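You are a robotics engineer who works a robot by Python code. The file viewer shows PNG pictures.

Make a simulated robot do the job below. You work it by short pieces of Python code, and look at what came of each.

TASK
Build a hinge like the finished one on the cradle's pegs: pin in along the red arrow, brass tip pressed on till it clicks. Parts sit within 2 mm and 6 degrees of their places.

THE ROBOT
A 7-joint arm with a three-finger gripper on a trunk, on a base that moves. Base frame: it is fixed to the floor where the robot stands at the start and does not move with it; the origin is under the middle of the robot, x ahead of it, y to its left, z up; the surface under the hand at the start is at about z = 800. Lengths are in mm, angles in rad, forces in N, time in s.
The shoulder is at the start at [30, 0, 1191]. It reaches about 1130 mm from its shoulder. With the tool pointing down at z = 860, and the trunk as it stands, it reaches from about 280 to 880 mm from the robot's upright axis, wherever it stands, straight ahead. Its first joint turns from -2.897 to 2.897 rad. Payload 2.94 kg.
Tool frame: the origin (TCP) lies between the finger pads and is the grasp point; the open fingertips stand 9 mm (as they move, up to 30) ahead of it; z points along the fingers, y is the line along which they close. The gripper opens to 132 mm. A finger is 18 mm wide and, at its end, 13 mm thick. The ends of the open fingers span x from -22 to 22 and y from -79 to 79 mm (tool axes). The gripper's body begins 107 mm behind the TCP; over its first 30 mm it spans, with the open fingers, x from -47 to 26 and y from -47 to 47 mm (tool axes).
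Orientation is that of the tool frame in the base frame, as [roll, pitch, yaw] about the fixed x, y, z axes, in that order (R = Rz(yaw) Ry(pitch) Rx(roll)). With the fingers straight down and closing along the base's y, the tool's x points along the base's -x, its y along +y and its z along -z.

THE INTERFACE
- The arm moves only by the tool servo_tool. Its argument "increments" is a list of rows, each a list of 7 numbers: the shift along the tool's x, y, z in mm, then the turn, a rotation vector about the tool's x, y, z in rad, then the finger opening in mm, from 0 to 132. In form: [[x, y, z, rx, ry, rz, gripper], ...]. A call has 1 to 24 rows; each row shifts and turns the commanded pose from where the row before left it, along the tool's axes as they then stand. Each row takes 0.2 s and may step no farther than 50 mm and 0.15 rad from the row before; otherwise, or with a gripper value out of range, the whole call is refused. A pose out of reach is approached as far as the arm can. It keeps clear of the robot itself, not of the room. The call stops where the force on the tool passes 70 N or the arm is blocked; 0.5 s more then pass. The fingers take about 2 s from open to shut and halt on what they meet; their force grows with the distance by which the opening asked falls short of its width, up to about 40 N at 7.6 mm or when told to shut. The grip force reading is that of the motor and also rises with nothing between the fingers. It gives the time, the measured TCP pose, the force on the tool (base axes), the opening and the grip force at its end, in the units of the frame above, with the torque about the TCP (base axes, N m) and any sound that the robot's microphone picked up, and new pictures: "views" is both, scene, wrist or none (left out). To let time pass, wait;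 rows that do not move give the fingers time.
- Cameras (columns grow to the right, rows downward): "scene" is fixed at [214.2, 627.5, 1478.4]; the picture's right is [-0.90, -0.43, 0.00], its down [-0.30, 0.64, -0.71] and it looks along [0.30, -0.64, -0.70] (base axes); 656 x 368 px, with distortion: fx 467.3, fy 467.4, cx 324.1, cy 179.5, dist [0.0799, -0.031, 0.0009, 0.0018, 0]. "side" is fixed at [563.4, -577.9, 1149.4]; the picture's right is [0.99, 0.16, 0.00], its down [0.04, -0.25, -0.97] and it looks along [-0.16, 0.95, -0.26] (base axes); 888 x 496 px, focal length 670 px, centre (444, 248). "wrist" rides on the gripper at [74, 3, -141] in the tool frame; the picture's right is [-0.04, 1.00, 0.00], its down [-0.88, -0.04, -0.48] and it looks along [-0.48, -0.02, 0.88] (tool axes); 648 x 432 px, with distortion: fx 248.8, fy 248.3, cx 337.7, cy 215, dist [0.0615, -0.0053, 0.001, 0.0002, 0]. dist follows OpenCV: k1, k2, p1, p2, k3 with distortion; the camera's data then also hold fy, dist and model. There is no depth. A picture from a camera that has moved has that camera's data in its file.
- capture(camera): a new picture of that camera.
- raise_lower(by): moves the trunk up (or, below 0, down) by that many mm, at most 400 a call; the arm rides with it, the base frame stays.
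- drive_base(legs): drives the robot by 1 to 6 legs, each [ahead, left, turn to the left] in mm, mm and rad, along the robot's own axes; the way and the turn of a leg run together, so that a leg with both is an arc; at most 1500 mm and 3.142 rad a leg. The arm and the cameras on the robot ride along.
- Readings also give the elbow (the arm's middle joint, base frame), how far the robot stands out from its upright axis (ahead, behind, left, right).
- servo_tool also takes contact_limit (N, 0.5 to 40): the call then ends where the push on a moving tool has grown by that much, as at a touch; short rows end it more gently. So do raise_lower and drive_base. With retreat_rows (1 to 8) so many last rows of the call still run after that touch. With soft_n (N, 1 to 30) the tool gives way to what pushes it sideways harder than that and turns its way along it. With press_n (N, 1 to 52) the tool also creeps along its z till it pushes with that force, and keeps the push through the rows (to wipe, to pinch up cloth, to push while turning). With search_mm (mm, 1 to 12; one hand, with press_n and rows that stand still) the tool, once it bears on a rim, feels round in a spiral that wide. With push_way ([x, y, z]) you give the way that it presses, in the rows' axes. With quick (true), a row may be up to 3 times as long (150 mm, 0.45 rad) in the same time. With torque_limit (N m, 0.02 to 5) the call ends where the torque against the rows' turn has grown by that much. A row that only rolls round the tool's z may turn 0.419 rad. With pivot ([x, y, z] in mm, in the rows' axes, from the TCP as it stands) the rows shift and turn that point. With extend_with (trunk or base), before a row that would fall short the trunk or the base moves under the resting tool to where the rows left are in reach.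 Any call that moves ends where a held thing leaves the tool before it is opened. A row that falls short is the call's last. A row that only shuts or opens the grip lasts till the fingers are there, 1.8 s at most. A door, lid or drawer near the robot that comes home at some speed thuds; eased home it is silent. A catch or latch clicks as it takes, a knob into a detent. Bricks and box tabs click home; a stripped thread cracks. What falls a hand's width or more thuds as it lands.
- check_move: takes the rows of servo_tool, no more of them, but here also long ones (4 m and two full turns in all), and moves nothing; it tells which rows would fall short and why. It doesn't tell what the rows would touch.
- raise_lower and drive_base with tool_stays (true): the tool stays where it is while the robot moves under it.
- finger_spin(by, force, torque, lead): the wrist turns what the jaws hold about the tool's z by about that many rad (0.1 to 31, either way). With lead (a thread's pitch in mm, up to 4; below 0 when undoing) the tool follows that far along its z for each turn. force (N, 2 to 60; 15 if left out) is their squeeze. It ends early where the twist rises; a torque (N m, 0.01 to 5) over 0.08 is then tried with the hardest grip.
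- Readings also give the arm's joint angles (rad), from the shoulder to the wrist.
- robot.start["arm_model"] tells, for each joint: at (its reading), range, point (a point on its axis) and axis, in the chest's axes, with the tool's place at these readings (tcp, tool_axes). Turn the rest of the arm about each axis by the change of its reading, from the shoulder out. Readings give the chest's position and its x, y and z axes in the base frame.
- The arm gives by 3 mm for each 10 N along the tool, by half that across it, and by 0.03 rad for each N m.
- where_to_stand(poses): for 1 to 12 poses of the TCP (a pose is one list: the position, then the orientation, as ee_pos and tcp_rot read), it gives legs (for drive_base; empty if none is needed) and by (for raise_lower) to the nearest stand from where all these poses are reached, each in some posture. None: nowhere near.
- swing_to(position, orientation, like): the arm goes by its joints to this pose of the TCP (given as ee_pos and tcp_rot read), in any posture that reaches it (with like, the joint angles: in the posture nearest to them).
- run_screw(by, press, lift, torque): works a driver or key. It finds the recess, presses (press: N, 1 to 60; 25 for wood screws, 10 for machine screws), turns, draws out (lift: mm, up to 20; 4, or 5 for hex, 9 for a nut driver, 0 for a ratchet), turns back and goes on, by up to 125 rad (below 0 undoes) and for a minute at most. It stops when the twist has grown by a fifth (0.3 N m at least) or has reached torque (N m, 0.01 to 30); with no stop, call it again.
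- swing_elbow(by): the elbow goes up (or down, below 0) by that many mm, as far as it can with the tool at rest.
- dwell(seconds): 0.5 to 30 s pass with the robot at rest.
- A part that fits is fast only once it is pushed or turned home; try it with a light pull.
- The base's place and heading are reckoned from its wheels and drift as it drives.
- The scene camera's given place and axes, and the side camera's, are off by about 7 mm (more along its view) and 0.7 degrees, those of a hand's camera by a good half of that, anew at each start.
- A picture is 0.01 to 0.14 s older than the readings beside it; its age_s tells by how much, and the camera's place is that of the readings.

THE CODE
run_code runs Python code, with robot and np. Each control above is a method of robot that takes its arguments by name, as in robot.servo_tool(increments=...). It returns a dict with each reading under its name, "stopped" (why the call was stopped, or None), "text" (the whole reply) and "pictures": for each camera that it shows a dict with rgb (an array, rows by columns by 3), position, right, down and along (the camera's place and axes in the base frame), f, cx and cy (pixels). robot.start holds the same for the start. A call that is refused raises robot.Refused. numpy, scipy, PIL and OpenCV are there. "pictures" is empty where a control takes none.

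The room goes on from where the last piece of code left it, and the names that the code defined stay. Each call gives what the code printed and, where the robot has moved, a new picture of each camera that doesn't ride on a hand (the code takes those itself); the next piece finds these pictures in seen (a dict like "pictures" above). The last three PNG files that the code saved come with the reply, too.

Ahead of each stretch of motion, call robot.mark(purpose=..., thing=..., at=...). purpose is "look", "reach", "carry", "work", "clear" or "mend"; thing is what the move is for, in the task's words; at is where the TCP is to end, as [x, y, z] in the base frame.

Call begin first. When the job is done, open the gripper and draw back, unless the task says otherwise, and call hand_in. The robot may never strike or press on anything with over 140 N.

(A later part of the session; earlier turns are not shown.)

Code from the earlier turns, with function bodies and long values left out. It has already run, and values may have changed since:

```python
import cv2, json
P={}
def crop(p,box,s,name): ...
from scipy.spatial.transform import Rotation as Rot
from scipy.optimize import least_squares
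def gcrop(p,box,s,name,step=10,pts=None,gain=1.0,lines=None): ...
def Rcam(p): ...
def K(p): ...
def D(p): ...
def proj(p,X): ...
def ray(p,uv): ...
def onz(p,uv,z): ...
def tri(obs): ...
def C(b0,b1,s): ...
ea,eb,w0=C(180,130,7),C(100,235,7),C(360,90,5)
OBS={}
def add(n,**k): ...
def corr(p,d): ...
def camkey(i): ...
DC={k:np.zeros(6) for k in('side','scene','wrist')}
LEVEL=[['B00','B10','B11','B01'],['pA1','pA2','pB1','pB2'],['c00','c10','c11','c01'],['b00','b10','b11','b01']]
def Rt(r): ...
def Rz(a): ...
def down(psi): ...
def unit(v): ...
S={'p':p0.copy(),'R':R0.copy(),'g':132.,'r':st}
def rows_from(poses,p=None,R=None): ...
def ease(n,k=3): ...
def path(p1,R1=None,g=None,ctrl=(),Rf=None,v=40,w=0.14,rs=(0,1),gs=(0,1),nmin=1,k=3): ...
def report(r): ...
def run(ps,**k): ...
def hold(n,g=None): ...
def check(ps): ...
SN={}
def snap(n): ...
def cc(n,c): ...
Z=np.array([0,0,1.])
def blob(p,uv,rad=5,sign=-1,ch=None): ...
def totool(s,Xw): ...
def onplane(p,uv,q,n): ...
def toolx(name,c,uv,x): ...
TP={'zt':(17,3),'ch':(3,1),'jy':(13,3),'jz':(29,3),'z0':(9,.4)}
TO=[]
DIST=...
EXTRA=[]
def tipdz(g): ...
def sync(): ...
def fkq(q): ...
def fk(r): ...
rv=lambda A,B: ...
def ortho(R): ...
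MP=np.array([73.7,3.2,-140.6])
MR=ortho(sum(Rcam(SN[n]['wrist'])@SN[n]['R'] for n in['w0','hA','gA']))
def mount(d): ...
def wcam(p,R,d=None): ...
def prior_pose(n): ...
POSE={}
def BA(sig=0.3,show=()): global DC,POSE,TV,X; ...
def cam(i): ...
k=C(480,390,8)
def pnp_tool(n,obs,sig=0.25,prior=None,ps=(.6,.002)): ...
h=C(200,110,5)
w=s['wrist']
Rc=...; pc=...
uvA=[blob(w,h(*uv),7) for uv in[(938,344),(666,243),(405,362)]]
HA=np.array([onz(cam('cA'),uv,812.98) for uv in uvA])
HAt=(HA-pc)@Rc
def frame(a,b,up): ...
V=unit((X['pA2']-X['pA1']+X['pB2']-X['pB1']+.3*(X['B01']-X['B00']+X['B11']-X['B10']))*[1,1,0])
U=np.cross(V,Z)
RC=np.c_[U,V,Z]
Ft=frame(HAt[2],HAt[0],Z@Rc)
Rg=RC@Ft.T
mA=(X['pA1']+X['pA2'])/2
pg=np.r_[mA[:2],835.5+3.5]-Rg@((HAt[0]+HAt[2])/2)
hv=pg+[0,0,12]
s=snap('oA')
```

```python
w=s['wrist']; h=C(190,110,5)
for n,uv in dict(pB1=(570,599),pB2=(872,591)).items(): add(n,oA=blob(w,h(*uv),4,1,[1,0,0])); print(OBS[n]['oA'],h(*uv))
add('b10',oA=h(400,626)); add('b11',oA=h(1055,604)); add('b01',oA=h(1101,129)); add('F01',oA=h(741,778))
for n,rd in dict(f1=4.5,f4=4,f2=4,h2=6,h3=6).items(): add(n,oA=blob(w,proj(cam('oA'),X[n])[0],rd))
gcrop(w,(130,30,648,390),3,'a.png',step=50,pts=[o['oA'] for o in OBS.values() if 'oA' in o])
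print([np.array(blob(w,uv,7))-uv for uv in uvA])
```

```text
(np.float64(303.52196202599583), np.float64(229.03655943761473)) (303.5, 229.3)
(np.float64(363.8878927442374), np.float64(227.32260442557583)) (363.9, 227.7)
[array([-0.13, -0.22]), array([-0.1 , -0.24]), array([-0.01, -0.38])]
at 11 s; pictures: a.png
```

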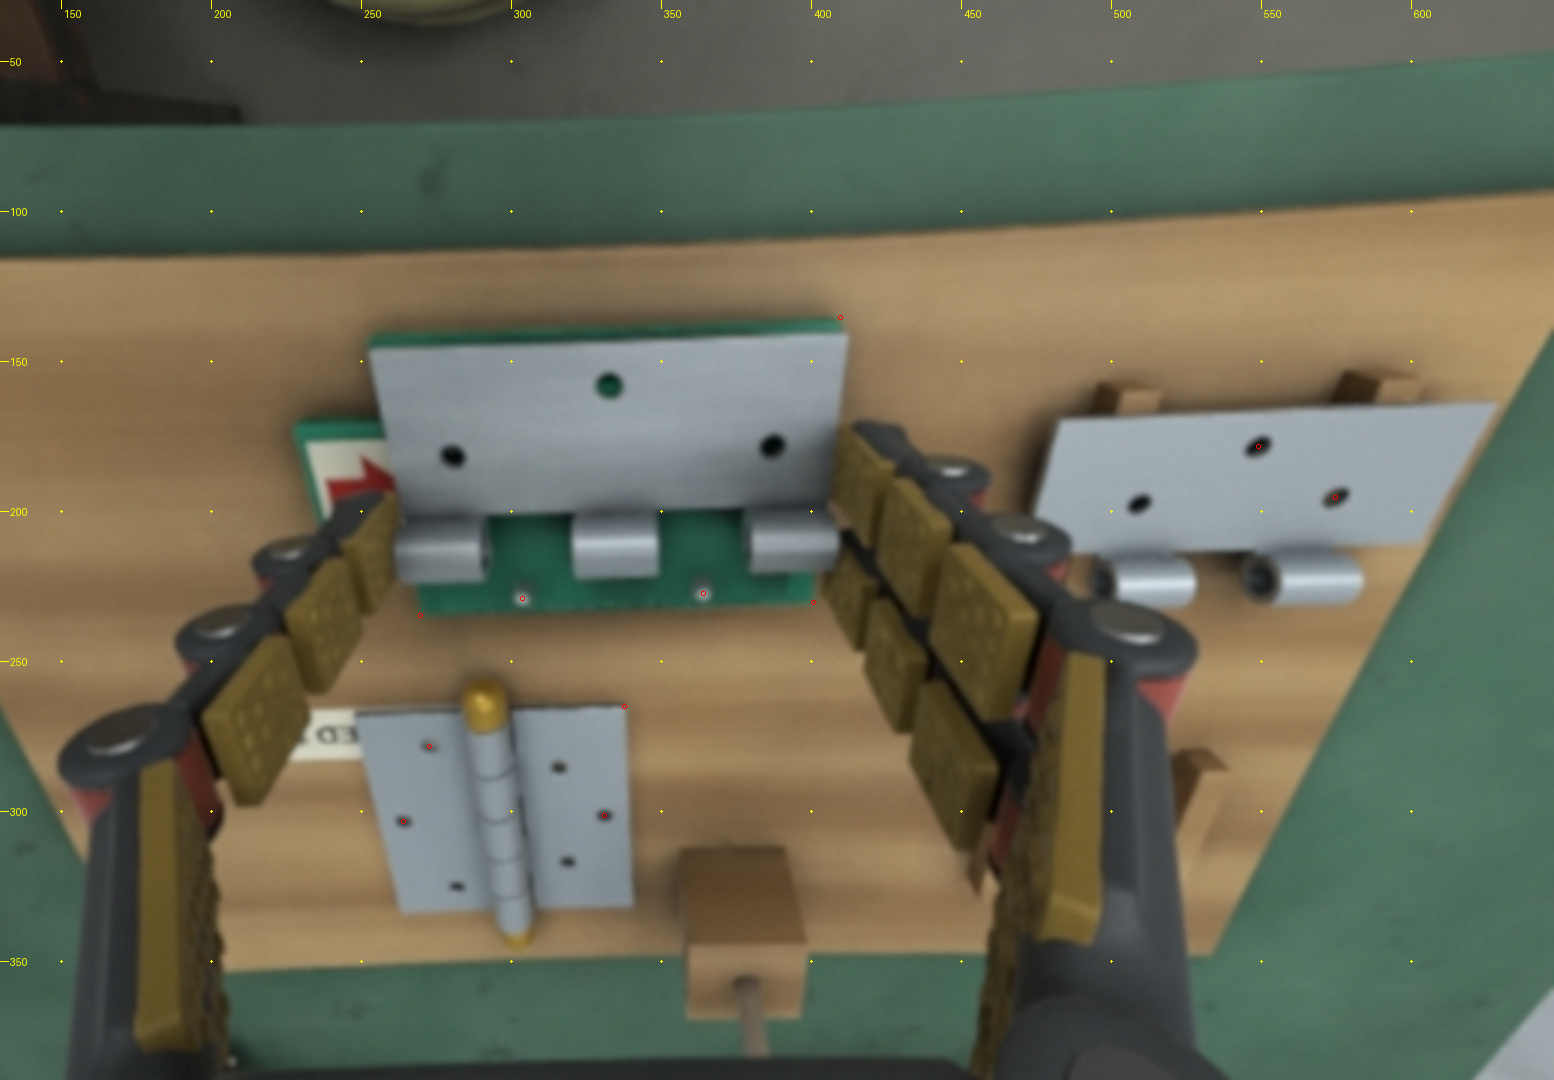

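```python
h=C(130,30,3)
for n,uv,rd in[('f2',(404,821),4),('f3',(457,886),4),('f5',(559,767),4),('f6',(568,861),4),('h1',(1139,503),6)]: add(n,oA=blob(w,h(*uv),rd))
h2=C(0,0,2)
add('f5',hA=blob(SN['hA']['wrist'],h2(627,552),4),gA=blob(SN['gA']['wrist'],h2(608,624),4),scene=ea(513,518))
add('f6',hA=blob(SN['hA']['wrist'],h2(538,543),4),gA=blob(SN['gA']['wrist'],h2(500,613),4),scene=ea(372,457))
for n,uv in dict(l00=(1058,420),l01=(1498,402),l11=(1421,544),B11=(1212,954),k00=(687,944)).items(): add(n,oA=h(*uv))
for n,rd in[('f1',5),('f2',6),('f4',4),('f5',4),('f6',4)]: add(n,cA=blob(SN['cA']['wrist'],OBS[n]['gA'],rd))
LEVEL.append(['f1','f2','f3','f4','f5','f6','g1','g2','g3']); LEVEL.append(['h1','h2','h3']); DIST+= [('f1','f3',72),('f5','f6',48)]
def pegcon(x,t):
    a=x('pA2')-x('pA1');b=x('pB2')-x('pB1');m=(x('pB1')+x('pB2')-x('pA1')-x('pA2'))/2
    return [np.cross(unit(a),b)[2]/.05,(m@unit(a))/.05]
EXTRA.append(pegcon)
BA(show=['pA1','pA2','pB1','pB2','c10','g1','g3','h1','h2','h3','f1','f3','f5','f6','B00','k00'])
V=unit((X['pA2']-X['pA1']+X['pB2']-X['pB1']+.3*(X['B01']-X['B00']+X['B11']-X['B10']))*[1,1,0]); U=np.cross(V,Z); RC=np.c_[U,V,Z]; print(np.degrees(np.arctan2(U[1],U[0])))
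mA=(X['pA1']+X['pA2'])/2; mB=(X['pB1']+X['pB2'])/2; O=np.r_[((mA+mB)/2)[:2],X['c10'][2]]
loc=lambda q:(np.array(q)-O)@RC
for n in['pA1','pA2','pB1','pB2','c00','c01','c10','c11','b00','b01','b10','b11']: print(n,loc(X[n]))
print('sample rows',np.linalg.norm((X['f1']+X['f3']-X['f5']-X['f6'])/2))
HAt=(np.array([onz(cam('cA'),uv,X['g1'][2]) for uv in uvA])-POSE['cA'][0])@POSE['cA'][1]
Hn=POSE['oA'][0]+HAt@POSE['oA'][1].T; print(loc(Hn))
k=C(400,290,9); print(proj(cam('side'),Hn),k(436,346),k(492,459))
```

```text
side [-1.54 -3.51  0.64] [ 0.17  0.06 -0.05]
scene [-2.64 -8.99 -5.19] [ 0.27 -0.74  0.32]
wrist [1.84 1.86 2.85] [ 0.06 -0.11  0.58]
 pose cA [571.96  19.76 833.93] minus reading [-0.04  0.46  1.03] [ 0.05 -0.07 -0.06]
 pose gA [571.68  19.52 833.44] minus reading [-0.32  0.12 -1.46] [-0.02 -0.01  0.05]
 pose hA [574.3   17.08 882.82] minus reading [ 0.1  -0.32 -0.58] [-0.15  0.16 -0.12]
 pose oA [475.58 162.44 873.06] minus reading [ 0.58  0.04 -0.44] [-0.03 -0.11  0.17]
 pose w0 [ 451.53 -113.53 1130.79] minus reading [-0.27  0.67 -0.31] [0.   0.02 0.01]
{'zt': 17.3, 'ch': 2.99, 'jy': 12.6, 'jz': 30.7, 'z0': 8.37} cost 82.2655575843468
pA1 [456.91 125.7  841.47] {'side': [0.0, -0.0], 'scene': [0.1, -0.0], 'w0': [0.1, -0.1], 'hA': [0.0, 0.1], 'gA': [-0.0, -0.2]}
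pA2 [461.31 197.58 841.42] {'side': [0.1, -0.6], 'scene': [-0.2, -0.1], 'w0': [-0.1, -0.0], 'hA': [0.1, -0.2]}
pB1 [501.77 134.98 841.51] {'side': [0.1, 0.0], 'scene': [0.2, -0.2], 'w0': [-0.1, -0.1], 'hA': [-0.1, -0.0], 'gA': [-0.3, 0.0], 'oA': [0.0, -0.1]}
pB2 [504.71 182.88 841.45] {'side': [0.1, -0.2], 'scene': [0.1, -0.0], 'w0': [0.2, 0.0], 'hA': [0.0, -0.1], 'oA': [-0.0, -0.2]}
c10 [507.17 110.85 835.27] {'side': [0.1, 0.2], 'w0': [0.1, -0.2], 'hA': [-0.0, -0.0]}
g1 [538.76  -0.23 812.71] {'side': [0.2, -0.1], 'scene': [0.1, 0.2], 'w0': [0.0, -0.0], 'hA': [-0.1, -0.1], 'gA': [0.1, 0.0]}
g3 [610.36   8.46 812.71] {'side': [-0.0, -0.1], 'scene': [-0.2, -0.1], 'w0': [0.0, -0.3], 'hA': [-0.1, -0.0], 'gA': [0.1, -0.0]}
h1 [497.78 300.41 824.85] {'side': [0.2, -0.1], 'scene': [0.1, -0.0], 'w0': [0.1, 0.0], 'oA': [-0.1, -0.1]}
h2 [484.27 325.27 824.85] {'side': [0.3, -0.1], 'scene': [0.0, 0.0], 'w0': [0.1, -0.0], 'oA': [-0.1, -0.1]}
h3 [500.69 348.29 824.85] {'side': [0.2, -0.1], 'scene': [-0.0, 0.0], 'w0': [0.1, -0.1], 'oA': [-0.1, -0.1]}
f1 [575.07  87.67 812.71] {'side': [0.0, -0.1], 'scene': [0.3, -0.5], 'hA': [-0.1, -0.0], 'gA': [-0.1, 0.0], 'oA': [0.1, -0.3], 'cA': [-0.0, -0.0]}
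f3 [647.05  83.27 812.69] {'side': [0.0, -0.1], 'scene': [0.1, -0.0], 'hA': [0.1, 0.0], 'gA': [-0.0, -0.1], 'oA': [0.0, 0.1]}
f5 [589.94 130.7  812.72] {'oA': [-0.0, 0.1], 'hA': [0.0, -0.2], 'gA': [-0.1, 0.0], 'scene': [0.1, 0.4], 'cA': [0.1, 0.1]}
f6 [637.84 127.7  812.72] {'oA': [-0.1, 0.0], 'hA': [0.1, -0.2], 'gA': [0.1, 0.1], 'scene': [-0.1, 0.2], 'cA': [-0.1, 0.0]}
B00 [409.53 -40.81 808.96] {'side': [-0.5, 0.0], 'scene': [-0.1, -0.4], 'w0': [0.0, 0.6], 'hA': [-0.0, 0.5], 'gA': [0.0, -0.2]}
k00 [637.58 170.55 849.19] {'side': [0.0, 0.2], 'scene': [0.5, 0.5], 'oA': [0.1, 0.5]}
-3.4017854827791916
pA1 [-22.17 -35.97   6.2 ]
pA2 [-22.04  36.05   6.15]
pB1 [ 22.06 -24.04   6.24]
pB2 [22.15 23.95  6.18]
c00 [-28.62 -48.54  -0.06]
c01 [-28.66  46.82  -0.04]
c10 [ 28.88 -47.81   0.  ]
c11 [28.66 47.25 -0.06]
b00 [-41.55 -60.2  -18.29]
b01 [-42.01  59.42 -18.32]
b10 [ 42.04 -60.12 -18.26]
b11 [ 41.62  59.8  -18.28]
sample rows 43.824396749154715
[[-21.96  37.88  16.62]
 [-36.98   2.04  16.61]
 [-21.93 -33.92  16.55]]
[[466.52 317.95]
 [448.52 327.51]
 [454.63 340.15]] (447.94444444444446, 327.94444444444446) (454.1666666666667, 340.5)
at 11 s; pictures: none, as the robot has not moved
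```

```python
def vsync(n): S['p'],S['R']=POSE[n][0].copy(),POSE[n][1].copy()
def track(n,ref,names,half=6):
    # template-track points from snap ref into snap n
    out=[]; A=cv2.cvtColor(SN[ref]['wrist']['rgb'],cv2.COLOR_RGB2GRAY); B=cv2.cvtColor(SN[n]['wrist']['rgb'],cv2.COLOR_RGB2GRAY)
    return out
def auto(n,dark=(),pegs=(),show=True):
    w=SN[n]['wrist']; POSE.pop(n,None)
    for it in range(2):
        obs=[(k,blob(w,proj(cam(n),X[k])[0],6 if k[0] in 'ha' else 4.5)) for k in dark]+[(k,blob(w,proj(cam(n),X[k])[0],4,1,[1,0,0])) for k in pegs]
        pnp_tool(n,obs)
    return obs
vsync('oA')
r=run(path(S['p']+0.15*U-2.0*V-5.5*Z,v=3)); s=snap('oA2')
ob=auto('oA2',['f1','f2','f3','f4','f5','f6','h1','h2','h3'],['pB1','pB2'])
Hn=POSE['oA2'][0]+HAt@POSE['oA2'][1].T; print(loc(Hn))
print(proj(cam('side'),Hn),blob(s['side'],proj(cam('side'),Hn[1])[0],4))
gcrop(s['wrist'],(190,110,480,300),5,'a.png',pts=[u for _,u in ob])
gcrop(s['side'],(400,290,530,400),9,'b.png',gain=1.5,pts=proj(cam('side'),Hn))
```

```text
t 12.3 ee [475.5 160.3 866.5] ee-cmd [-0.11 -0.14 -1.06] drot(deg) [ 0.26  0.15 -0.06] F [0.4, -1.5, -0.7] T [0.01, -0.04, -0.02] gap 99.5 39.0 stopped None
  q [-0.339, 0.293, 0.646, 1.803, 0.019, 0.394, 0.382] ["joints allow a turn about the tool's z of: [2.618, -3.316]"]
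pose oA2 [475.9  160.62 867.88] -cmd [0.29 0.19 0.33] [ 0.22  0.16 -0.03] -read [0.4  0.32 1.38] res [ 0.1 -0.2 -0.2  0.1  0.1  0.  -0.1 -0.1 -0.   0.  -0.   0.   0.   0.   0.1  0.  -0.  -0.  -0.1  0.   0.1 -0. ]
pose oA2 [475.9  160.62 867.88] -cmd [0.29 0.19 0.33] [ 0.22  0.16 -0.03] -read [0.4  0.32 1.38] res [ 0.1 -0.2 -0.2  0.1  0.1  0.  -0.1 -0.1 -0.   0.  -0.   0.   0.   0.   0.1  0.  -0.  -0.  -0.1  0.   0.1 -0. ]
[[-21.58  36.17  11.63]
 [-36.62   0.33  11.53]
 [-21.59 -35.63  11.29]]
[[466.53 322.22]
 [448.5  332.02]
 [454.6  345.03]] (np.float64(448.06316725785786), np.float64(332.4636744029357))
at 12 s; pictures: scene, side, a.png, b.png
```

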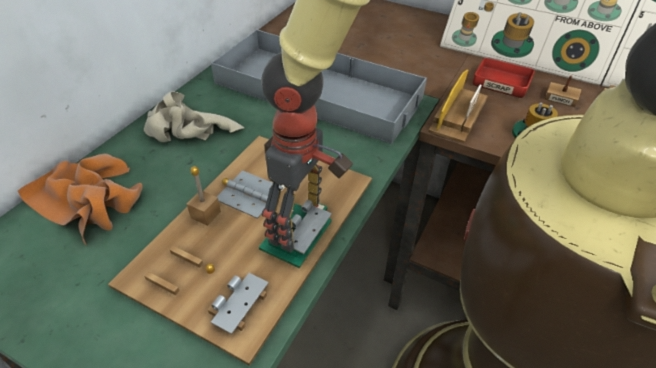

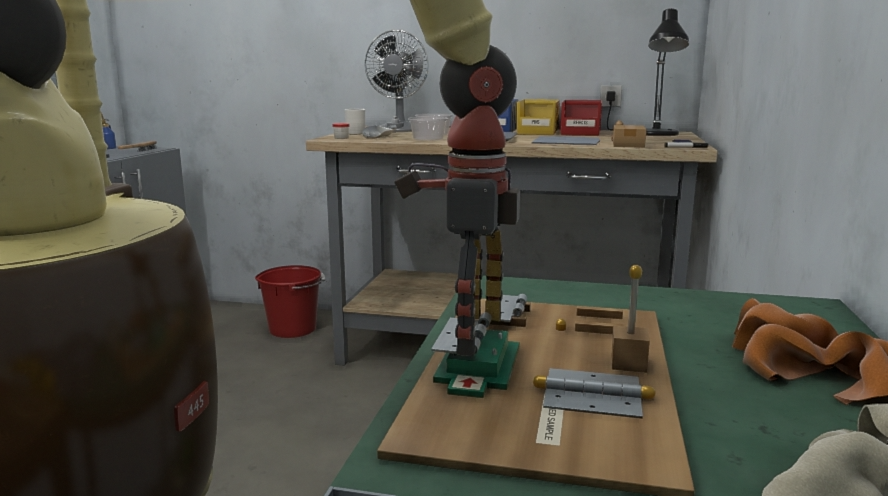

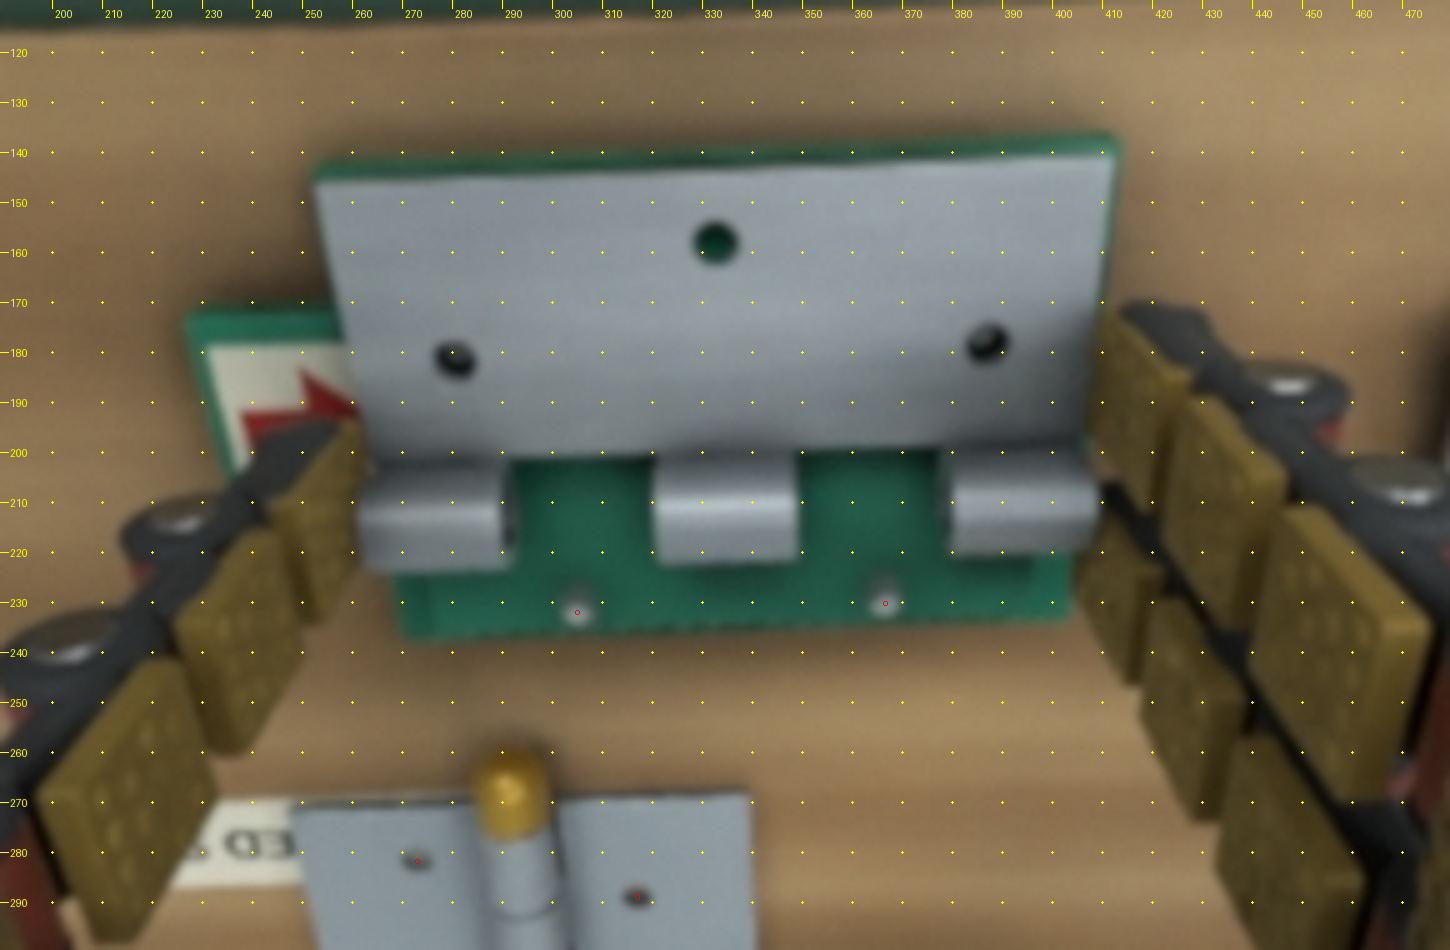

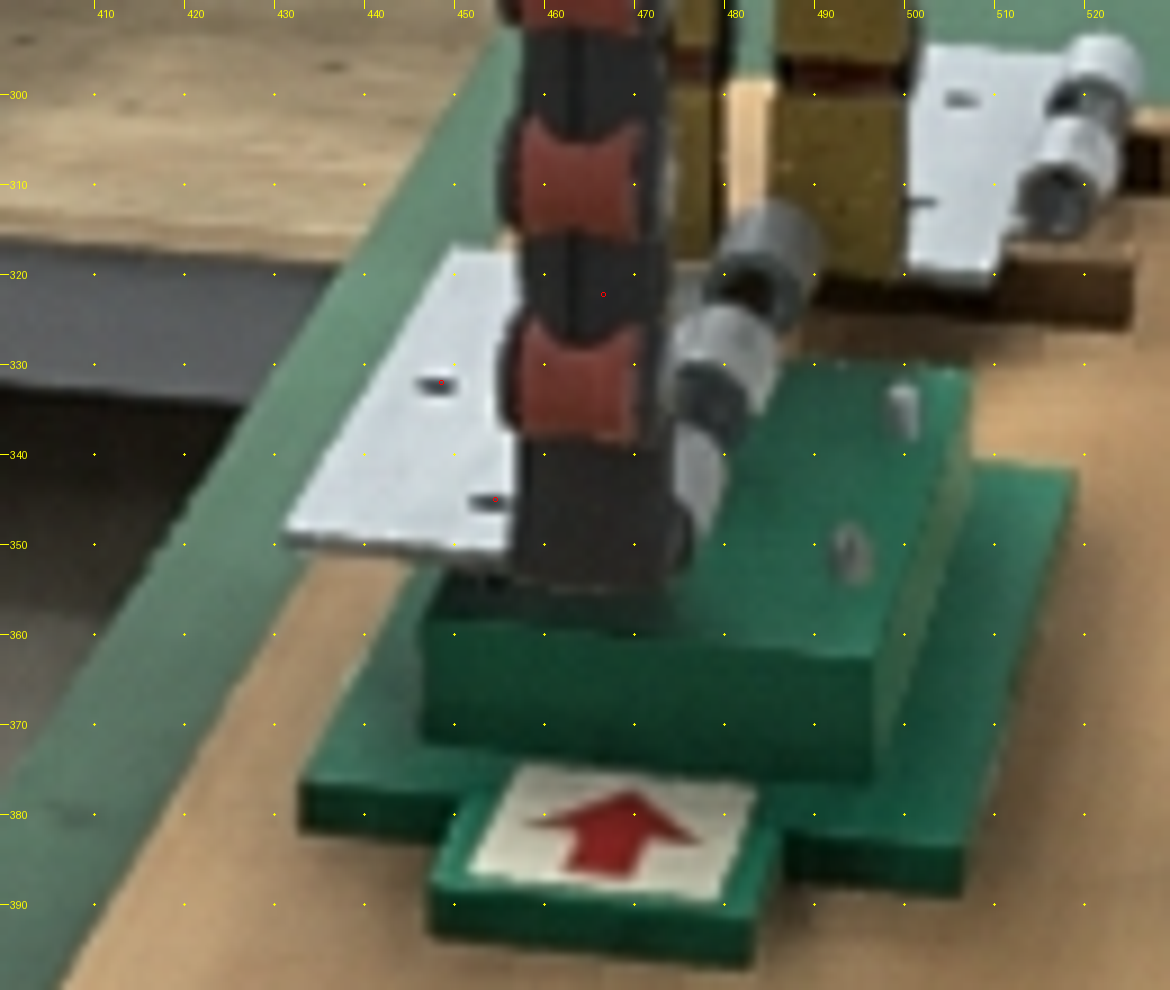

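```python
vsync('oA2')
d=-0.35*U-0.25*V
r=run(path(S['p']+d-8.8*Z,ctrl=[S['p']+d-1*Z],v=1.6,k=1),contact_limit=5); s=snap('oA3')
ob=auto('oA3',['f1','f2','f3','f4','f5','f6','h1','h2','h3'],['pB1','pB2'])
Hn=POSE['oA3'][0]+HAt@POSE['oA3'][1].T; print(loc(Hn))
gcrop(s['wrist'],(190,110,480,300),5,'a.png')
gcrop(s['side'],(400,290,530,400),9,'b.png',gain=1.5)
```

```text
t 14.3 ee [476.2 160.2 860.2] ee-cmd [ 0.66 -0.19  1.12] drot(deg) [-0.27 -0.21  0.09] F [1.6, 0.2, -0.7] T [0.02, -0.08, -0.03] gap 99.5 39.3 stopped stopped in row 6: the force on the tool changed by as much as was asked; the commanded pose now lies on the row's line, as far along as the tool got
  q [-0.342, 0.304, 0.653, 1.801, 0.009, 0.375, 0.394] ["joints allow a turn about the tool's z of: [2.618, -3.316]", "stopped in row 6: the force on the tool changed by as much as was asked; the commanded pose now lies on the row's line, as far along as the tool got"]
pose oA3 [475.36 160.32 860.25] -cmd [-0.84  0.12  0.05] [ 0.07 -0.03 -0.07] -read [-0.84  0.12  0.05] res [ 0.3 -0.7 -0.1  0.1  0.1  0.  -0.   0.1 -0.1  0.  -0.2  0.1 -0.   0.   0.1 -0.1  0.  -0.  -0.   0.1  0.  -0.1]
pose oA3 [475.35 160.32 860.25] -cmd [-0.85  0.12  0.05] [ 0.07 -0.03 -0.07] -read [-0.85  0.12  0.05] res [ 0.3 -0.7 -0.1  0.1  0.1  0.  -0.   0.1 -0.1  0.  -0.2  0.1 -0.   0.   0.1 -0.1  0.  -0.  -0.   0.1  0.  -0. ]
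[[-22.03  35.76   3.81]
 [-37.06  -0.08   3.76]
 [-22.01 -36.04   3.7 ]]
at 14 s; pictures: scene, side, a.png, b.png
```

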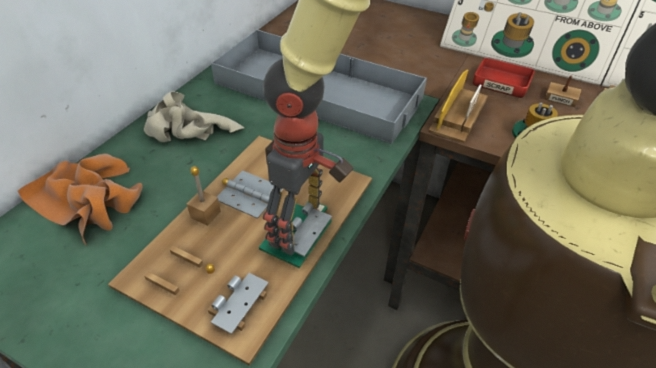

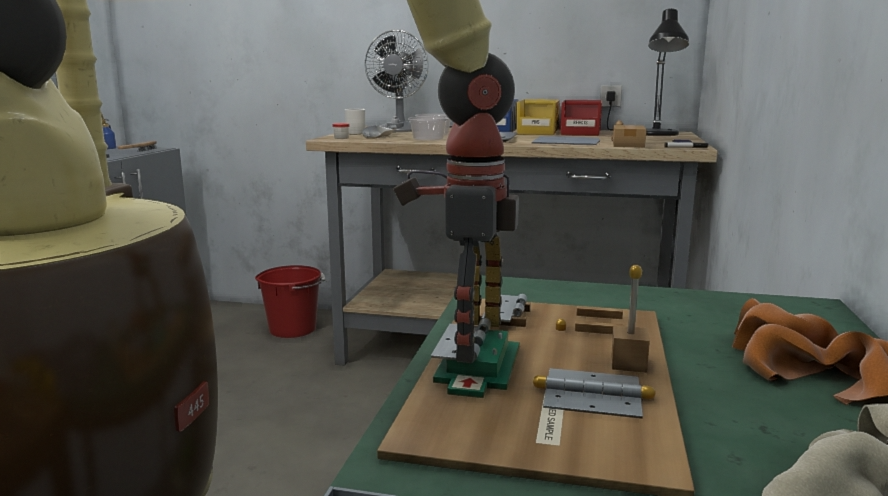

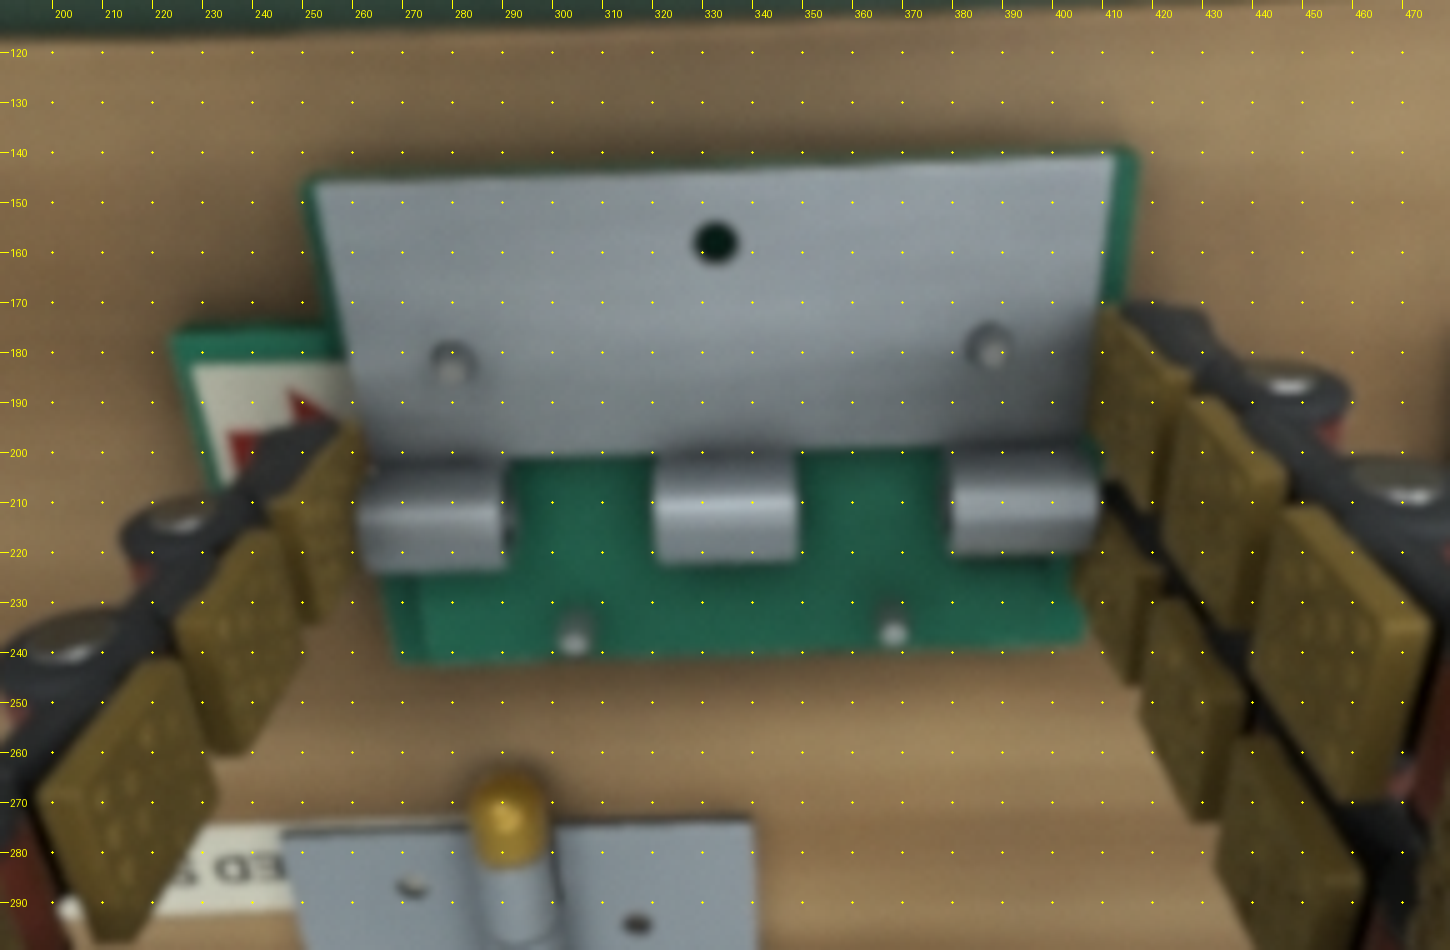

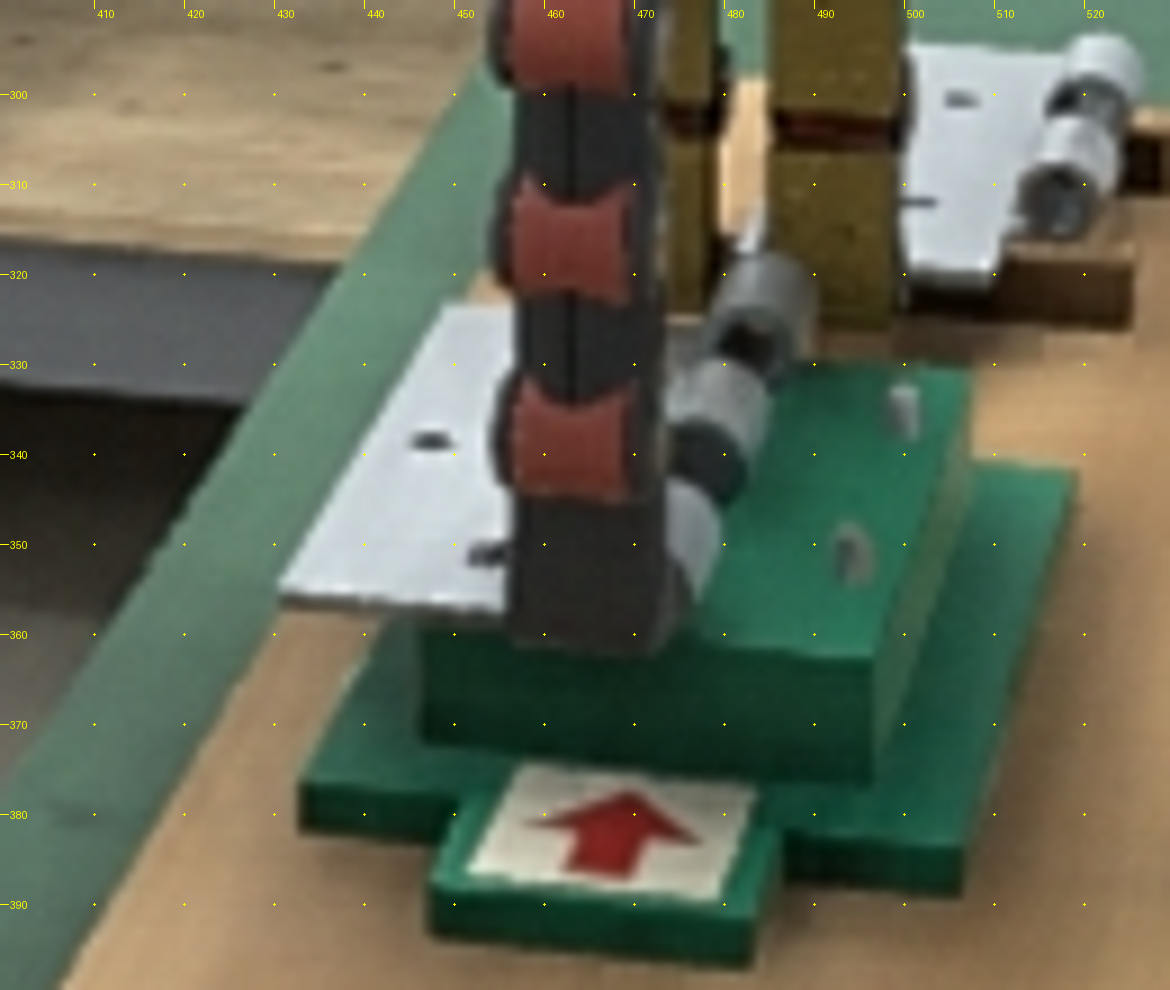

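```python
vsync('oA3')
up=S['p']+[0,0,28]
robot.mark(purpose='clear',thing='three-knuckle hinge leaf',at=up.tolist())
r=run(hold(1,112)+path(up,v=14,k=2)); s=snap('uA')
vB=unit((X['h3']-X['h1']+X['l01']-X['l00'])*[1,1,0]); uB=np.cross(vB,Z); yB=np.degrees(np.arctan2(uB[1],uB[0]))
gB=np.r_[((X['h1']+X['h3'])/2-8.5*uB)[:2],838]; print(yB,gB)
robot.mark(purpose='reach',thing='two-knuckle hinge leaf',at=gB.tolist())
def spin(R1,ang):
    R=S['R'].copy(); e=Rot.from_matrix((Rz(ang)@R).T@R1).as_rotvec()
    return lambda s:Rz(ang*s)@R@Rot.from_rotvec(e*s).as_matrix()
hv=gB+[0,0,30]
ps=path(hv,g=112,Rf=spin(down(yB+180),180),ctrl=[S['p']+[0,10,35],hv+[0,0,55]],w=.149); print(len(ps))
r=run(ps); s=snap('hB')
gcrop(s['wrist'],(0,0,648,432),2,'a.png',step=50,pts=proj(cam('hB'),np.array(list(X.values()))))
gcrop(s['side'],(400,290,530,400),9,'b.png',gain=1.5)
gcrop(SN['uA']['wrist'],(190,100,480,290),5,'c.png')
```

```text
t 16.5 ee [476.1 159.  888.9] ee-cmd [ 0.75 -1.32  0.65] drot(deg) [-0.13  0.03  0.12] F [1.1, 0.8, -2.1] T [-0.02, -0.03, 0.02] gap 99.5 39.1 stopped None
  q [-0.34, 0.255, 0.63, 1.824, 0.003, 0.428, 0.396] ["joints allow a turn about the tool's z of: [2.618, -3.316]"]
-3.490888670971962 [490.75 324.87 838.  ]
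24
t 21.6 ee [491.3 325.  869.5] ee-cmd [0.55 0.13 1.5 ] drot(deg) [-0.29  0.42 -0.17] F [0.6, -0.3, -0.1] T [0.01, -0.01, 0.0] gap 110.6 0.0 stopped None
  q [-0.613, 0.452, 0.571, 1.574, -0.002, 0.548, -2.464] ["joints allow a turn about the tool's z of: [5.411, -0.524]"]
at 22 s; pictures: scene, side, a.png, b.png, c.png
```

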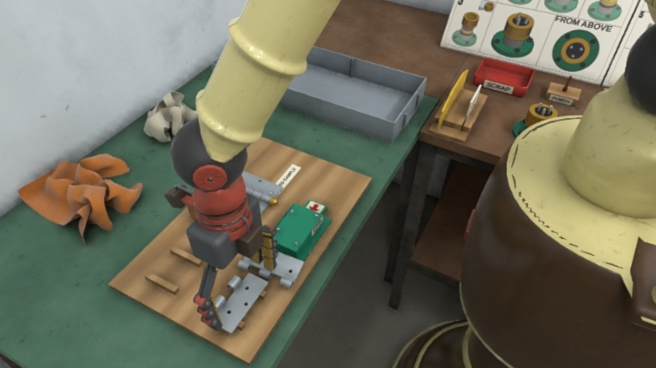

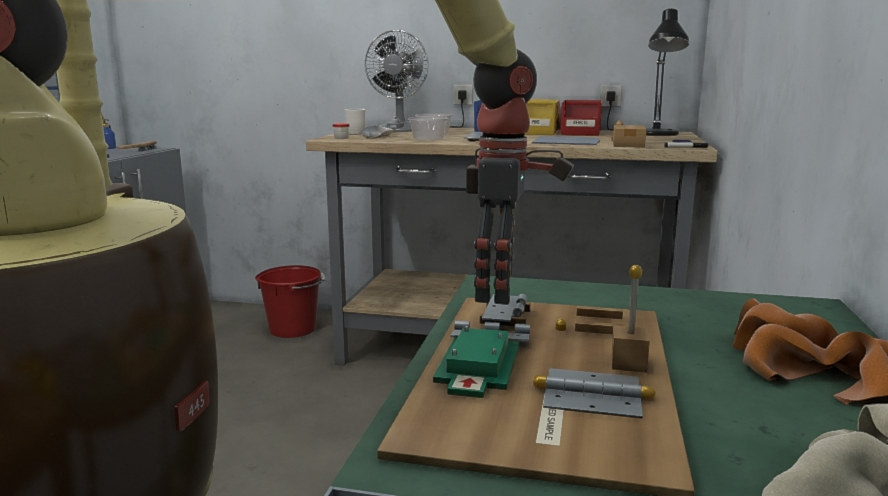

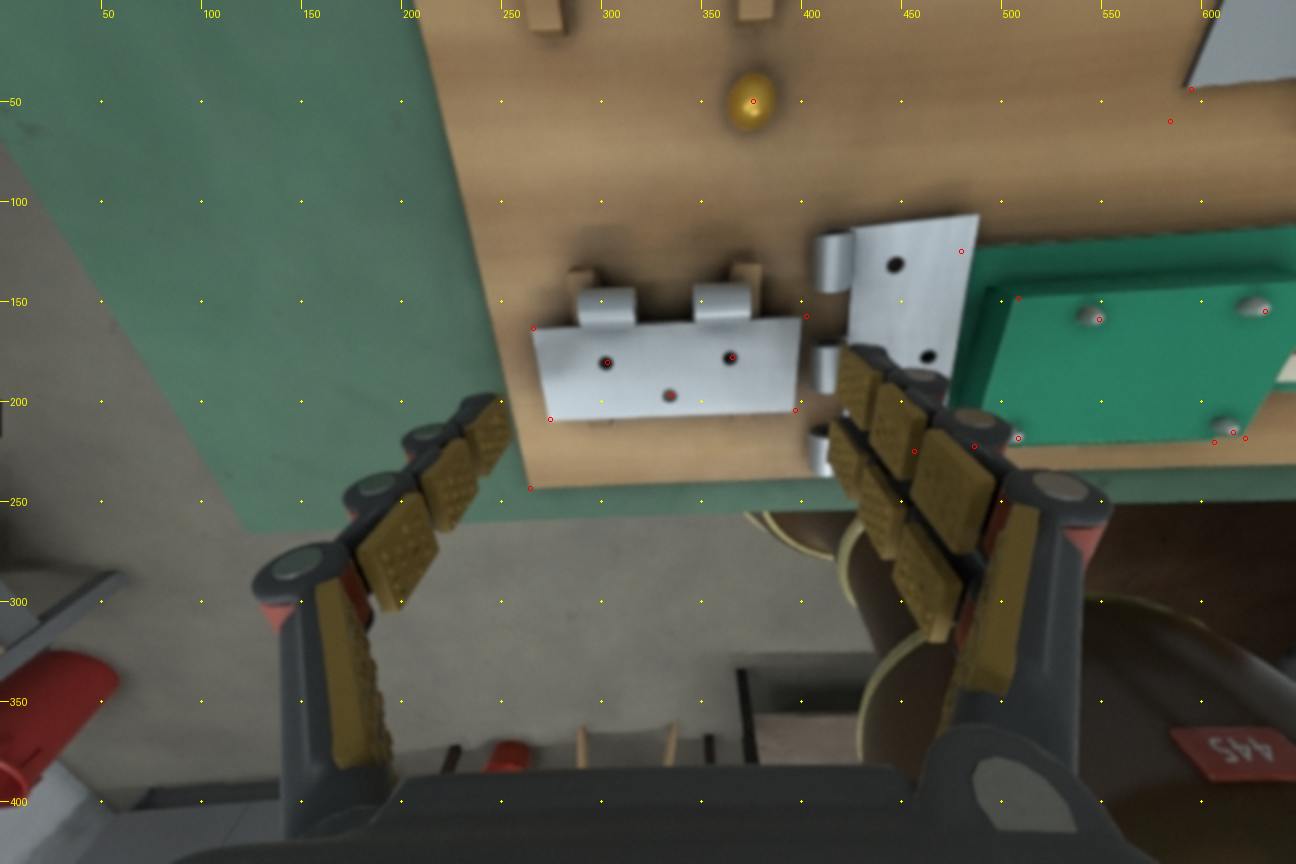

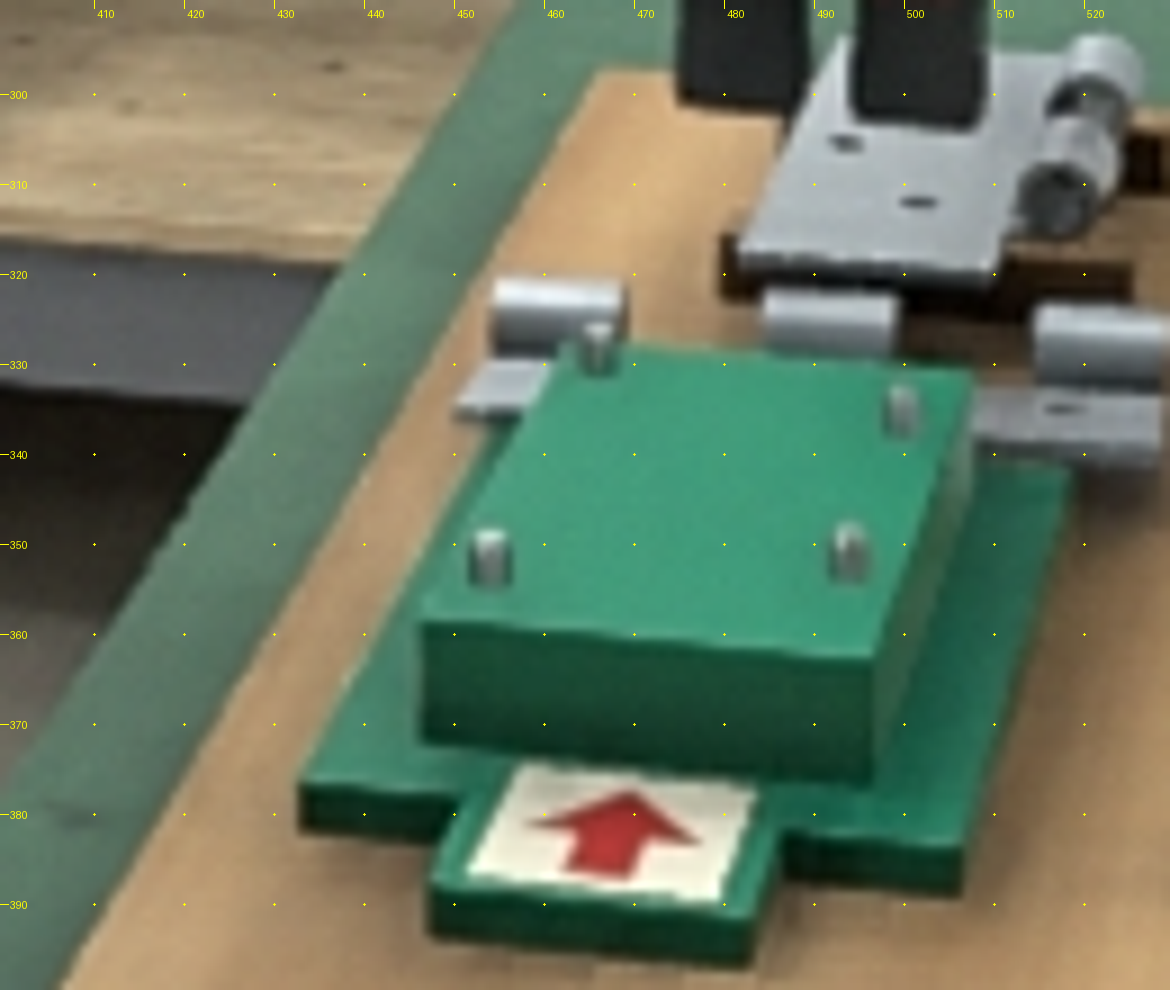

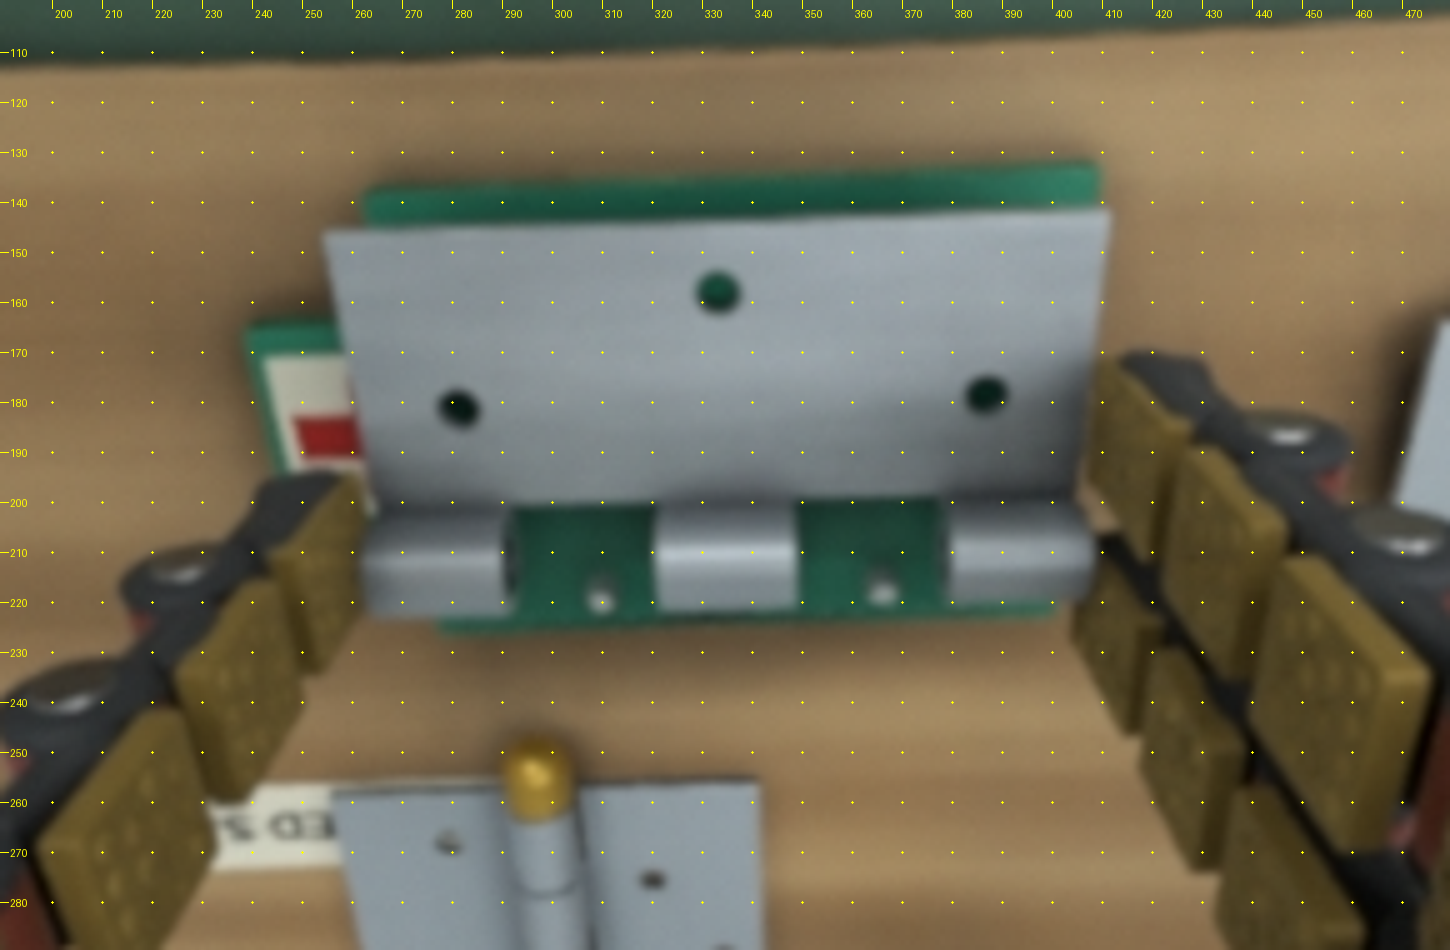

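```python
gcrop(s['wrist'],(395,95,648,250),6,'a.png')
gcrop(s['scene'],(225,235,315,300),14,'b.png')
gcrop(s['side'],(440,310,545,350),14,'c.png',gain=1.4)
```

```text
at 22 s; pictures: a.png, b.png, c.png
```

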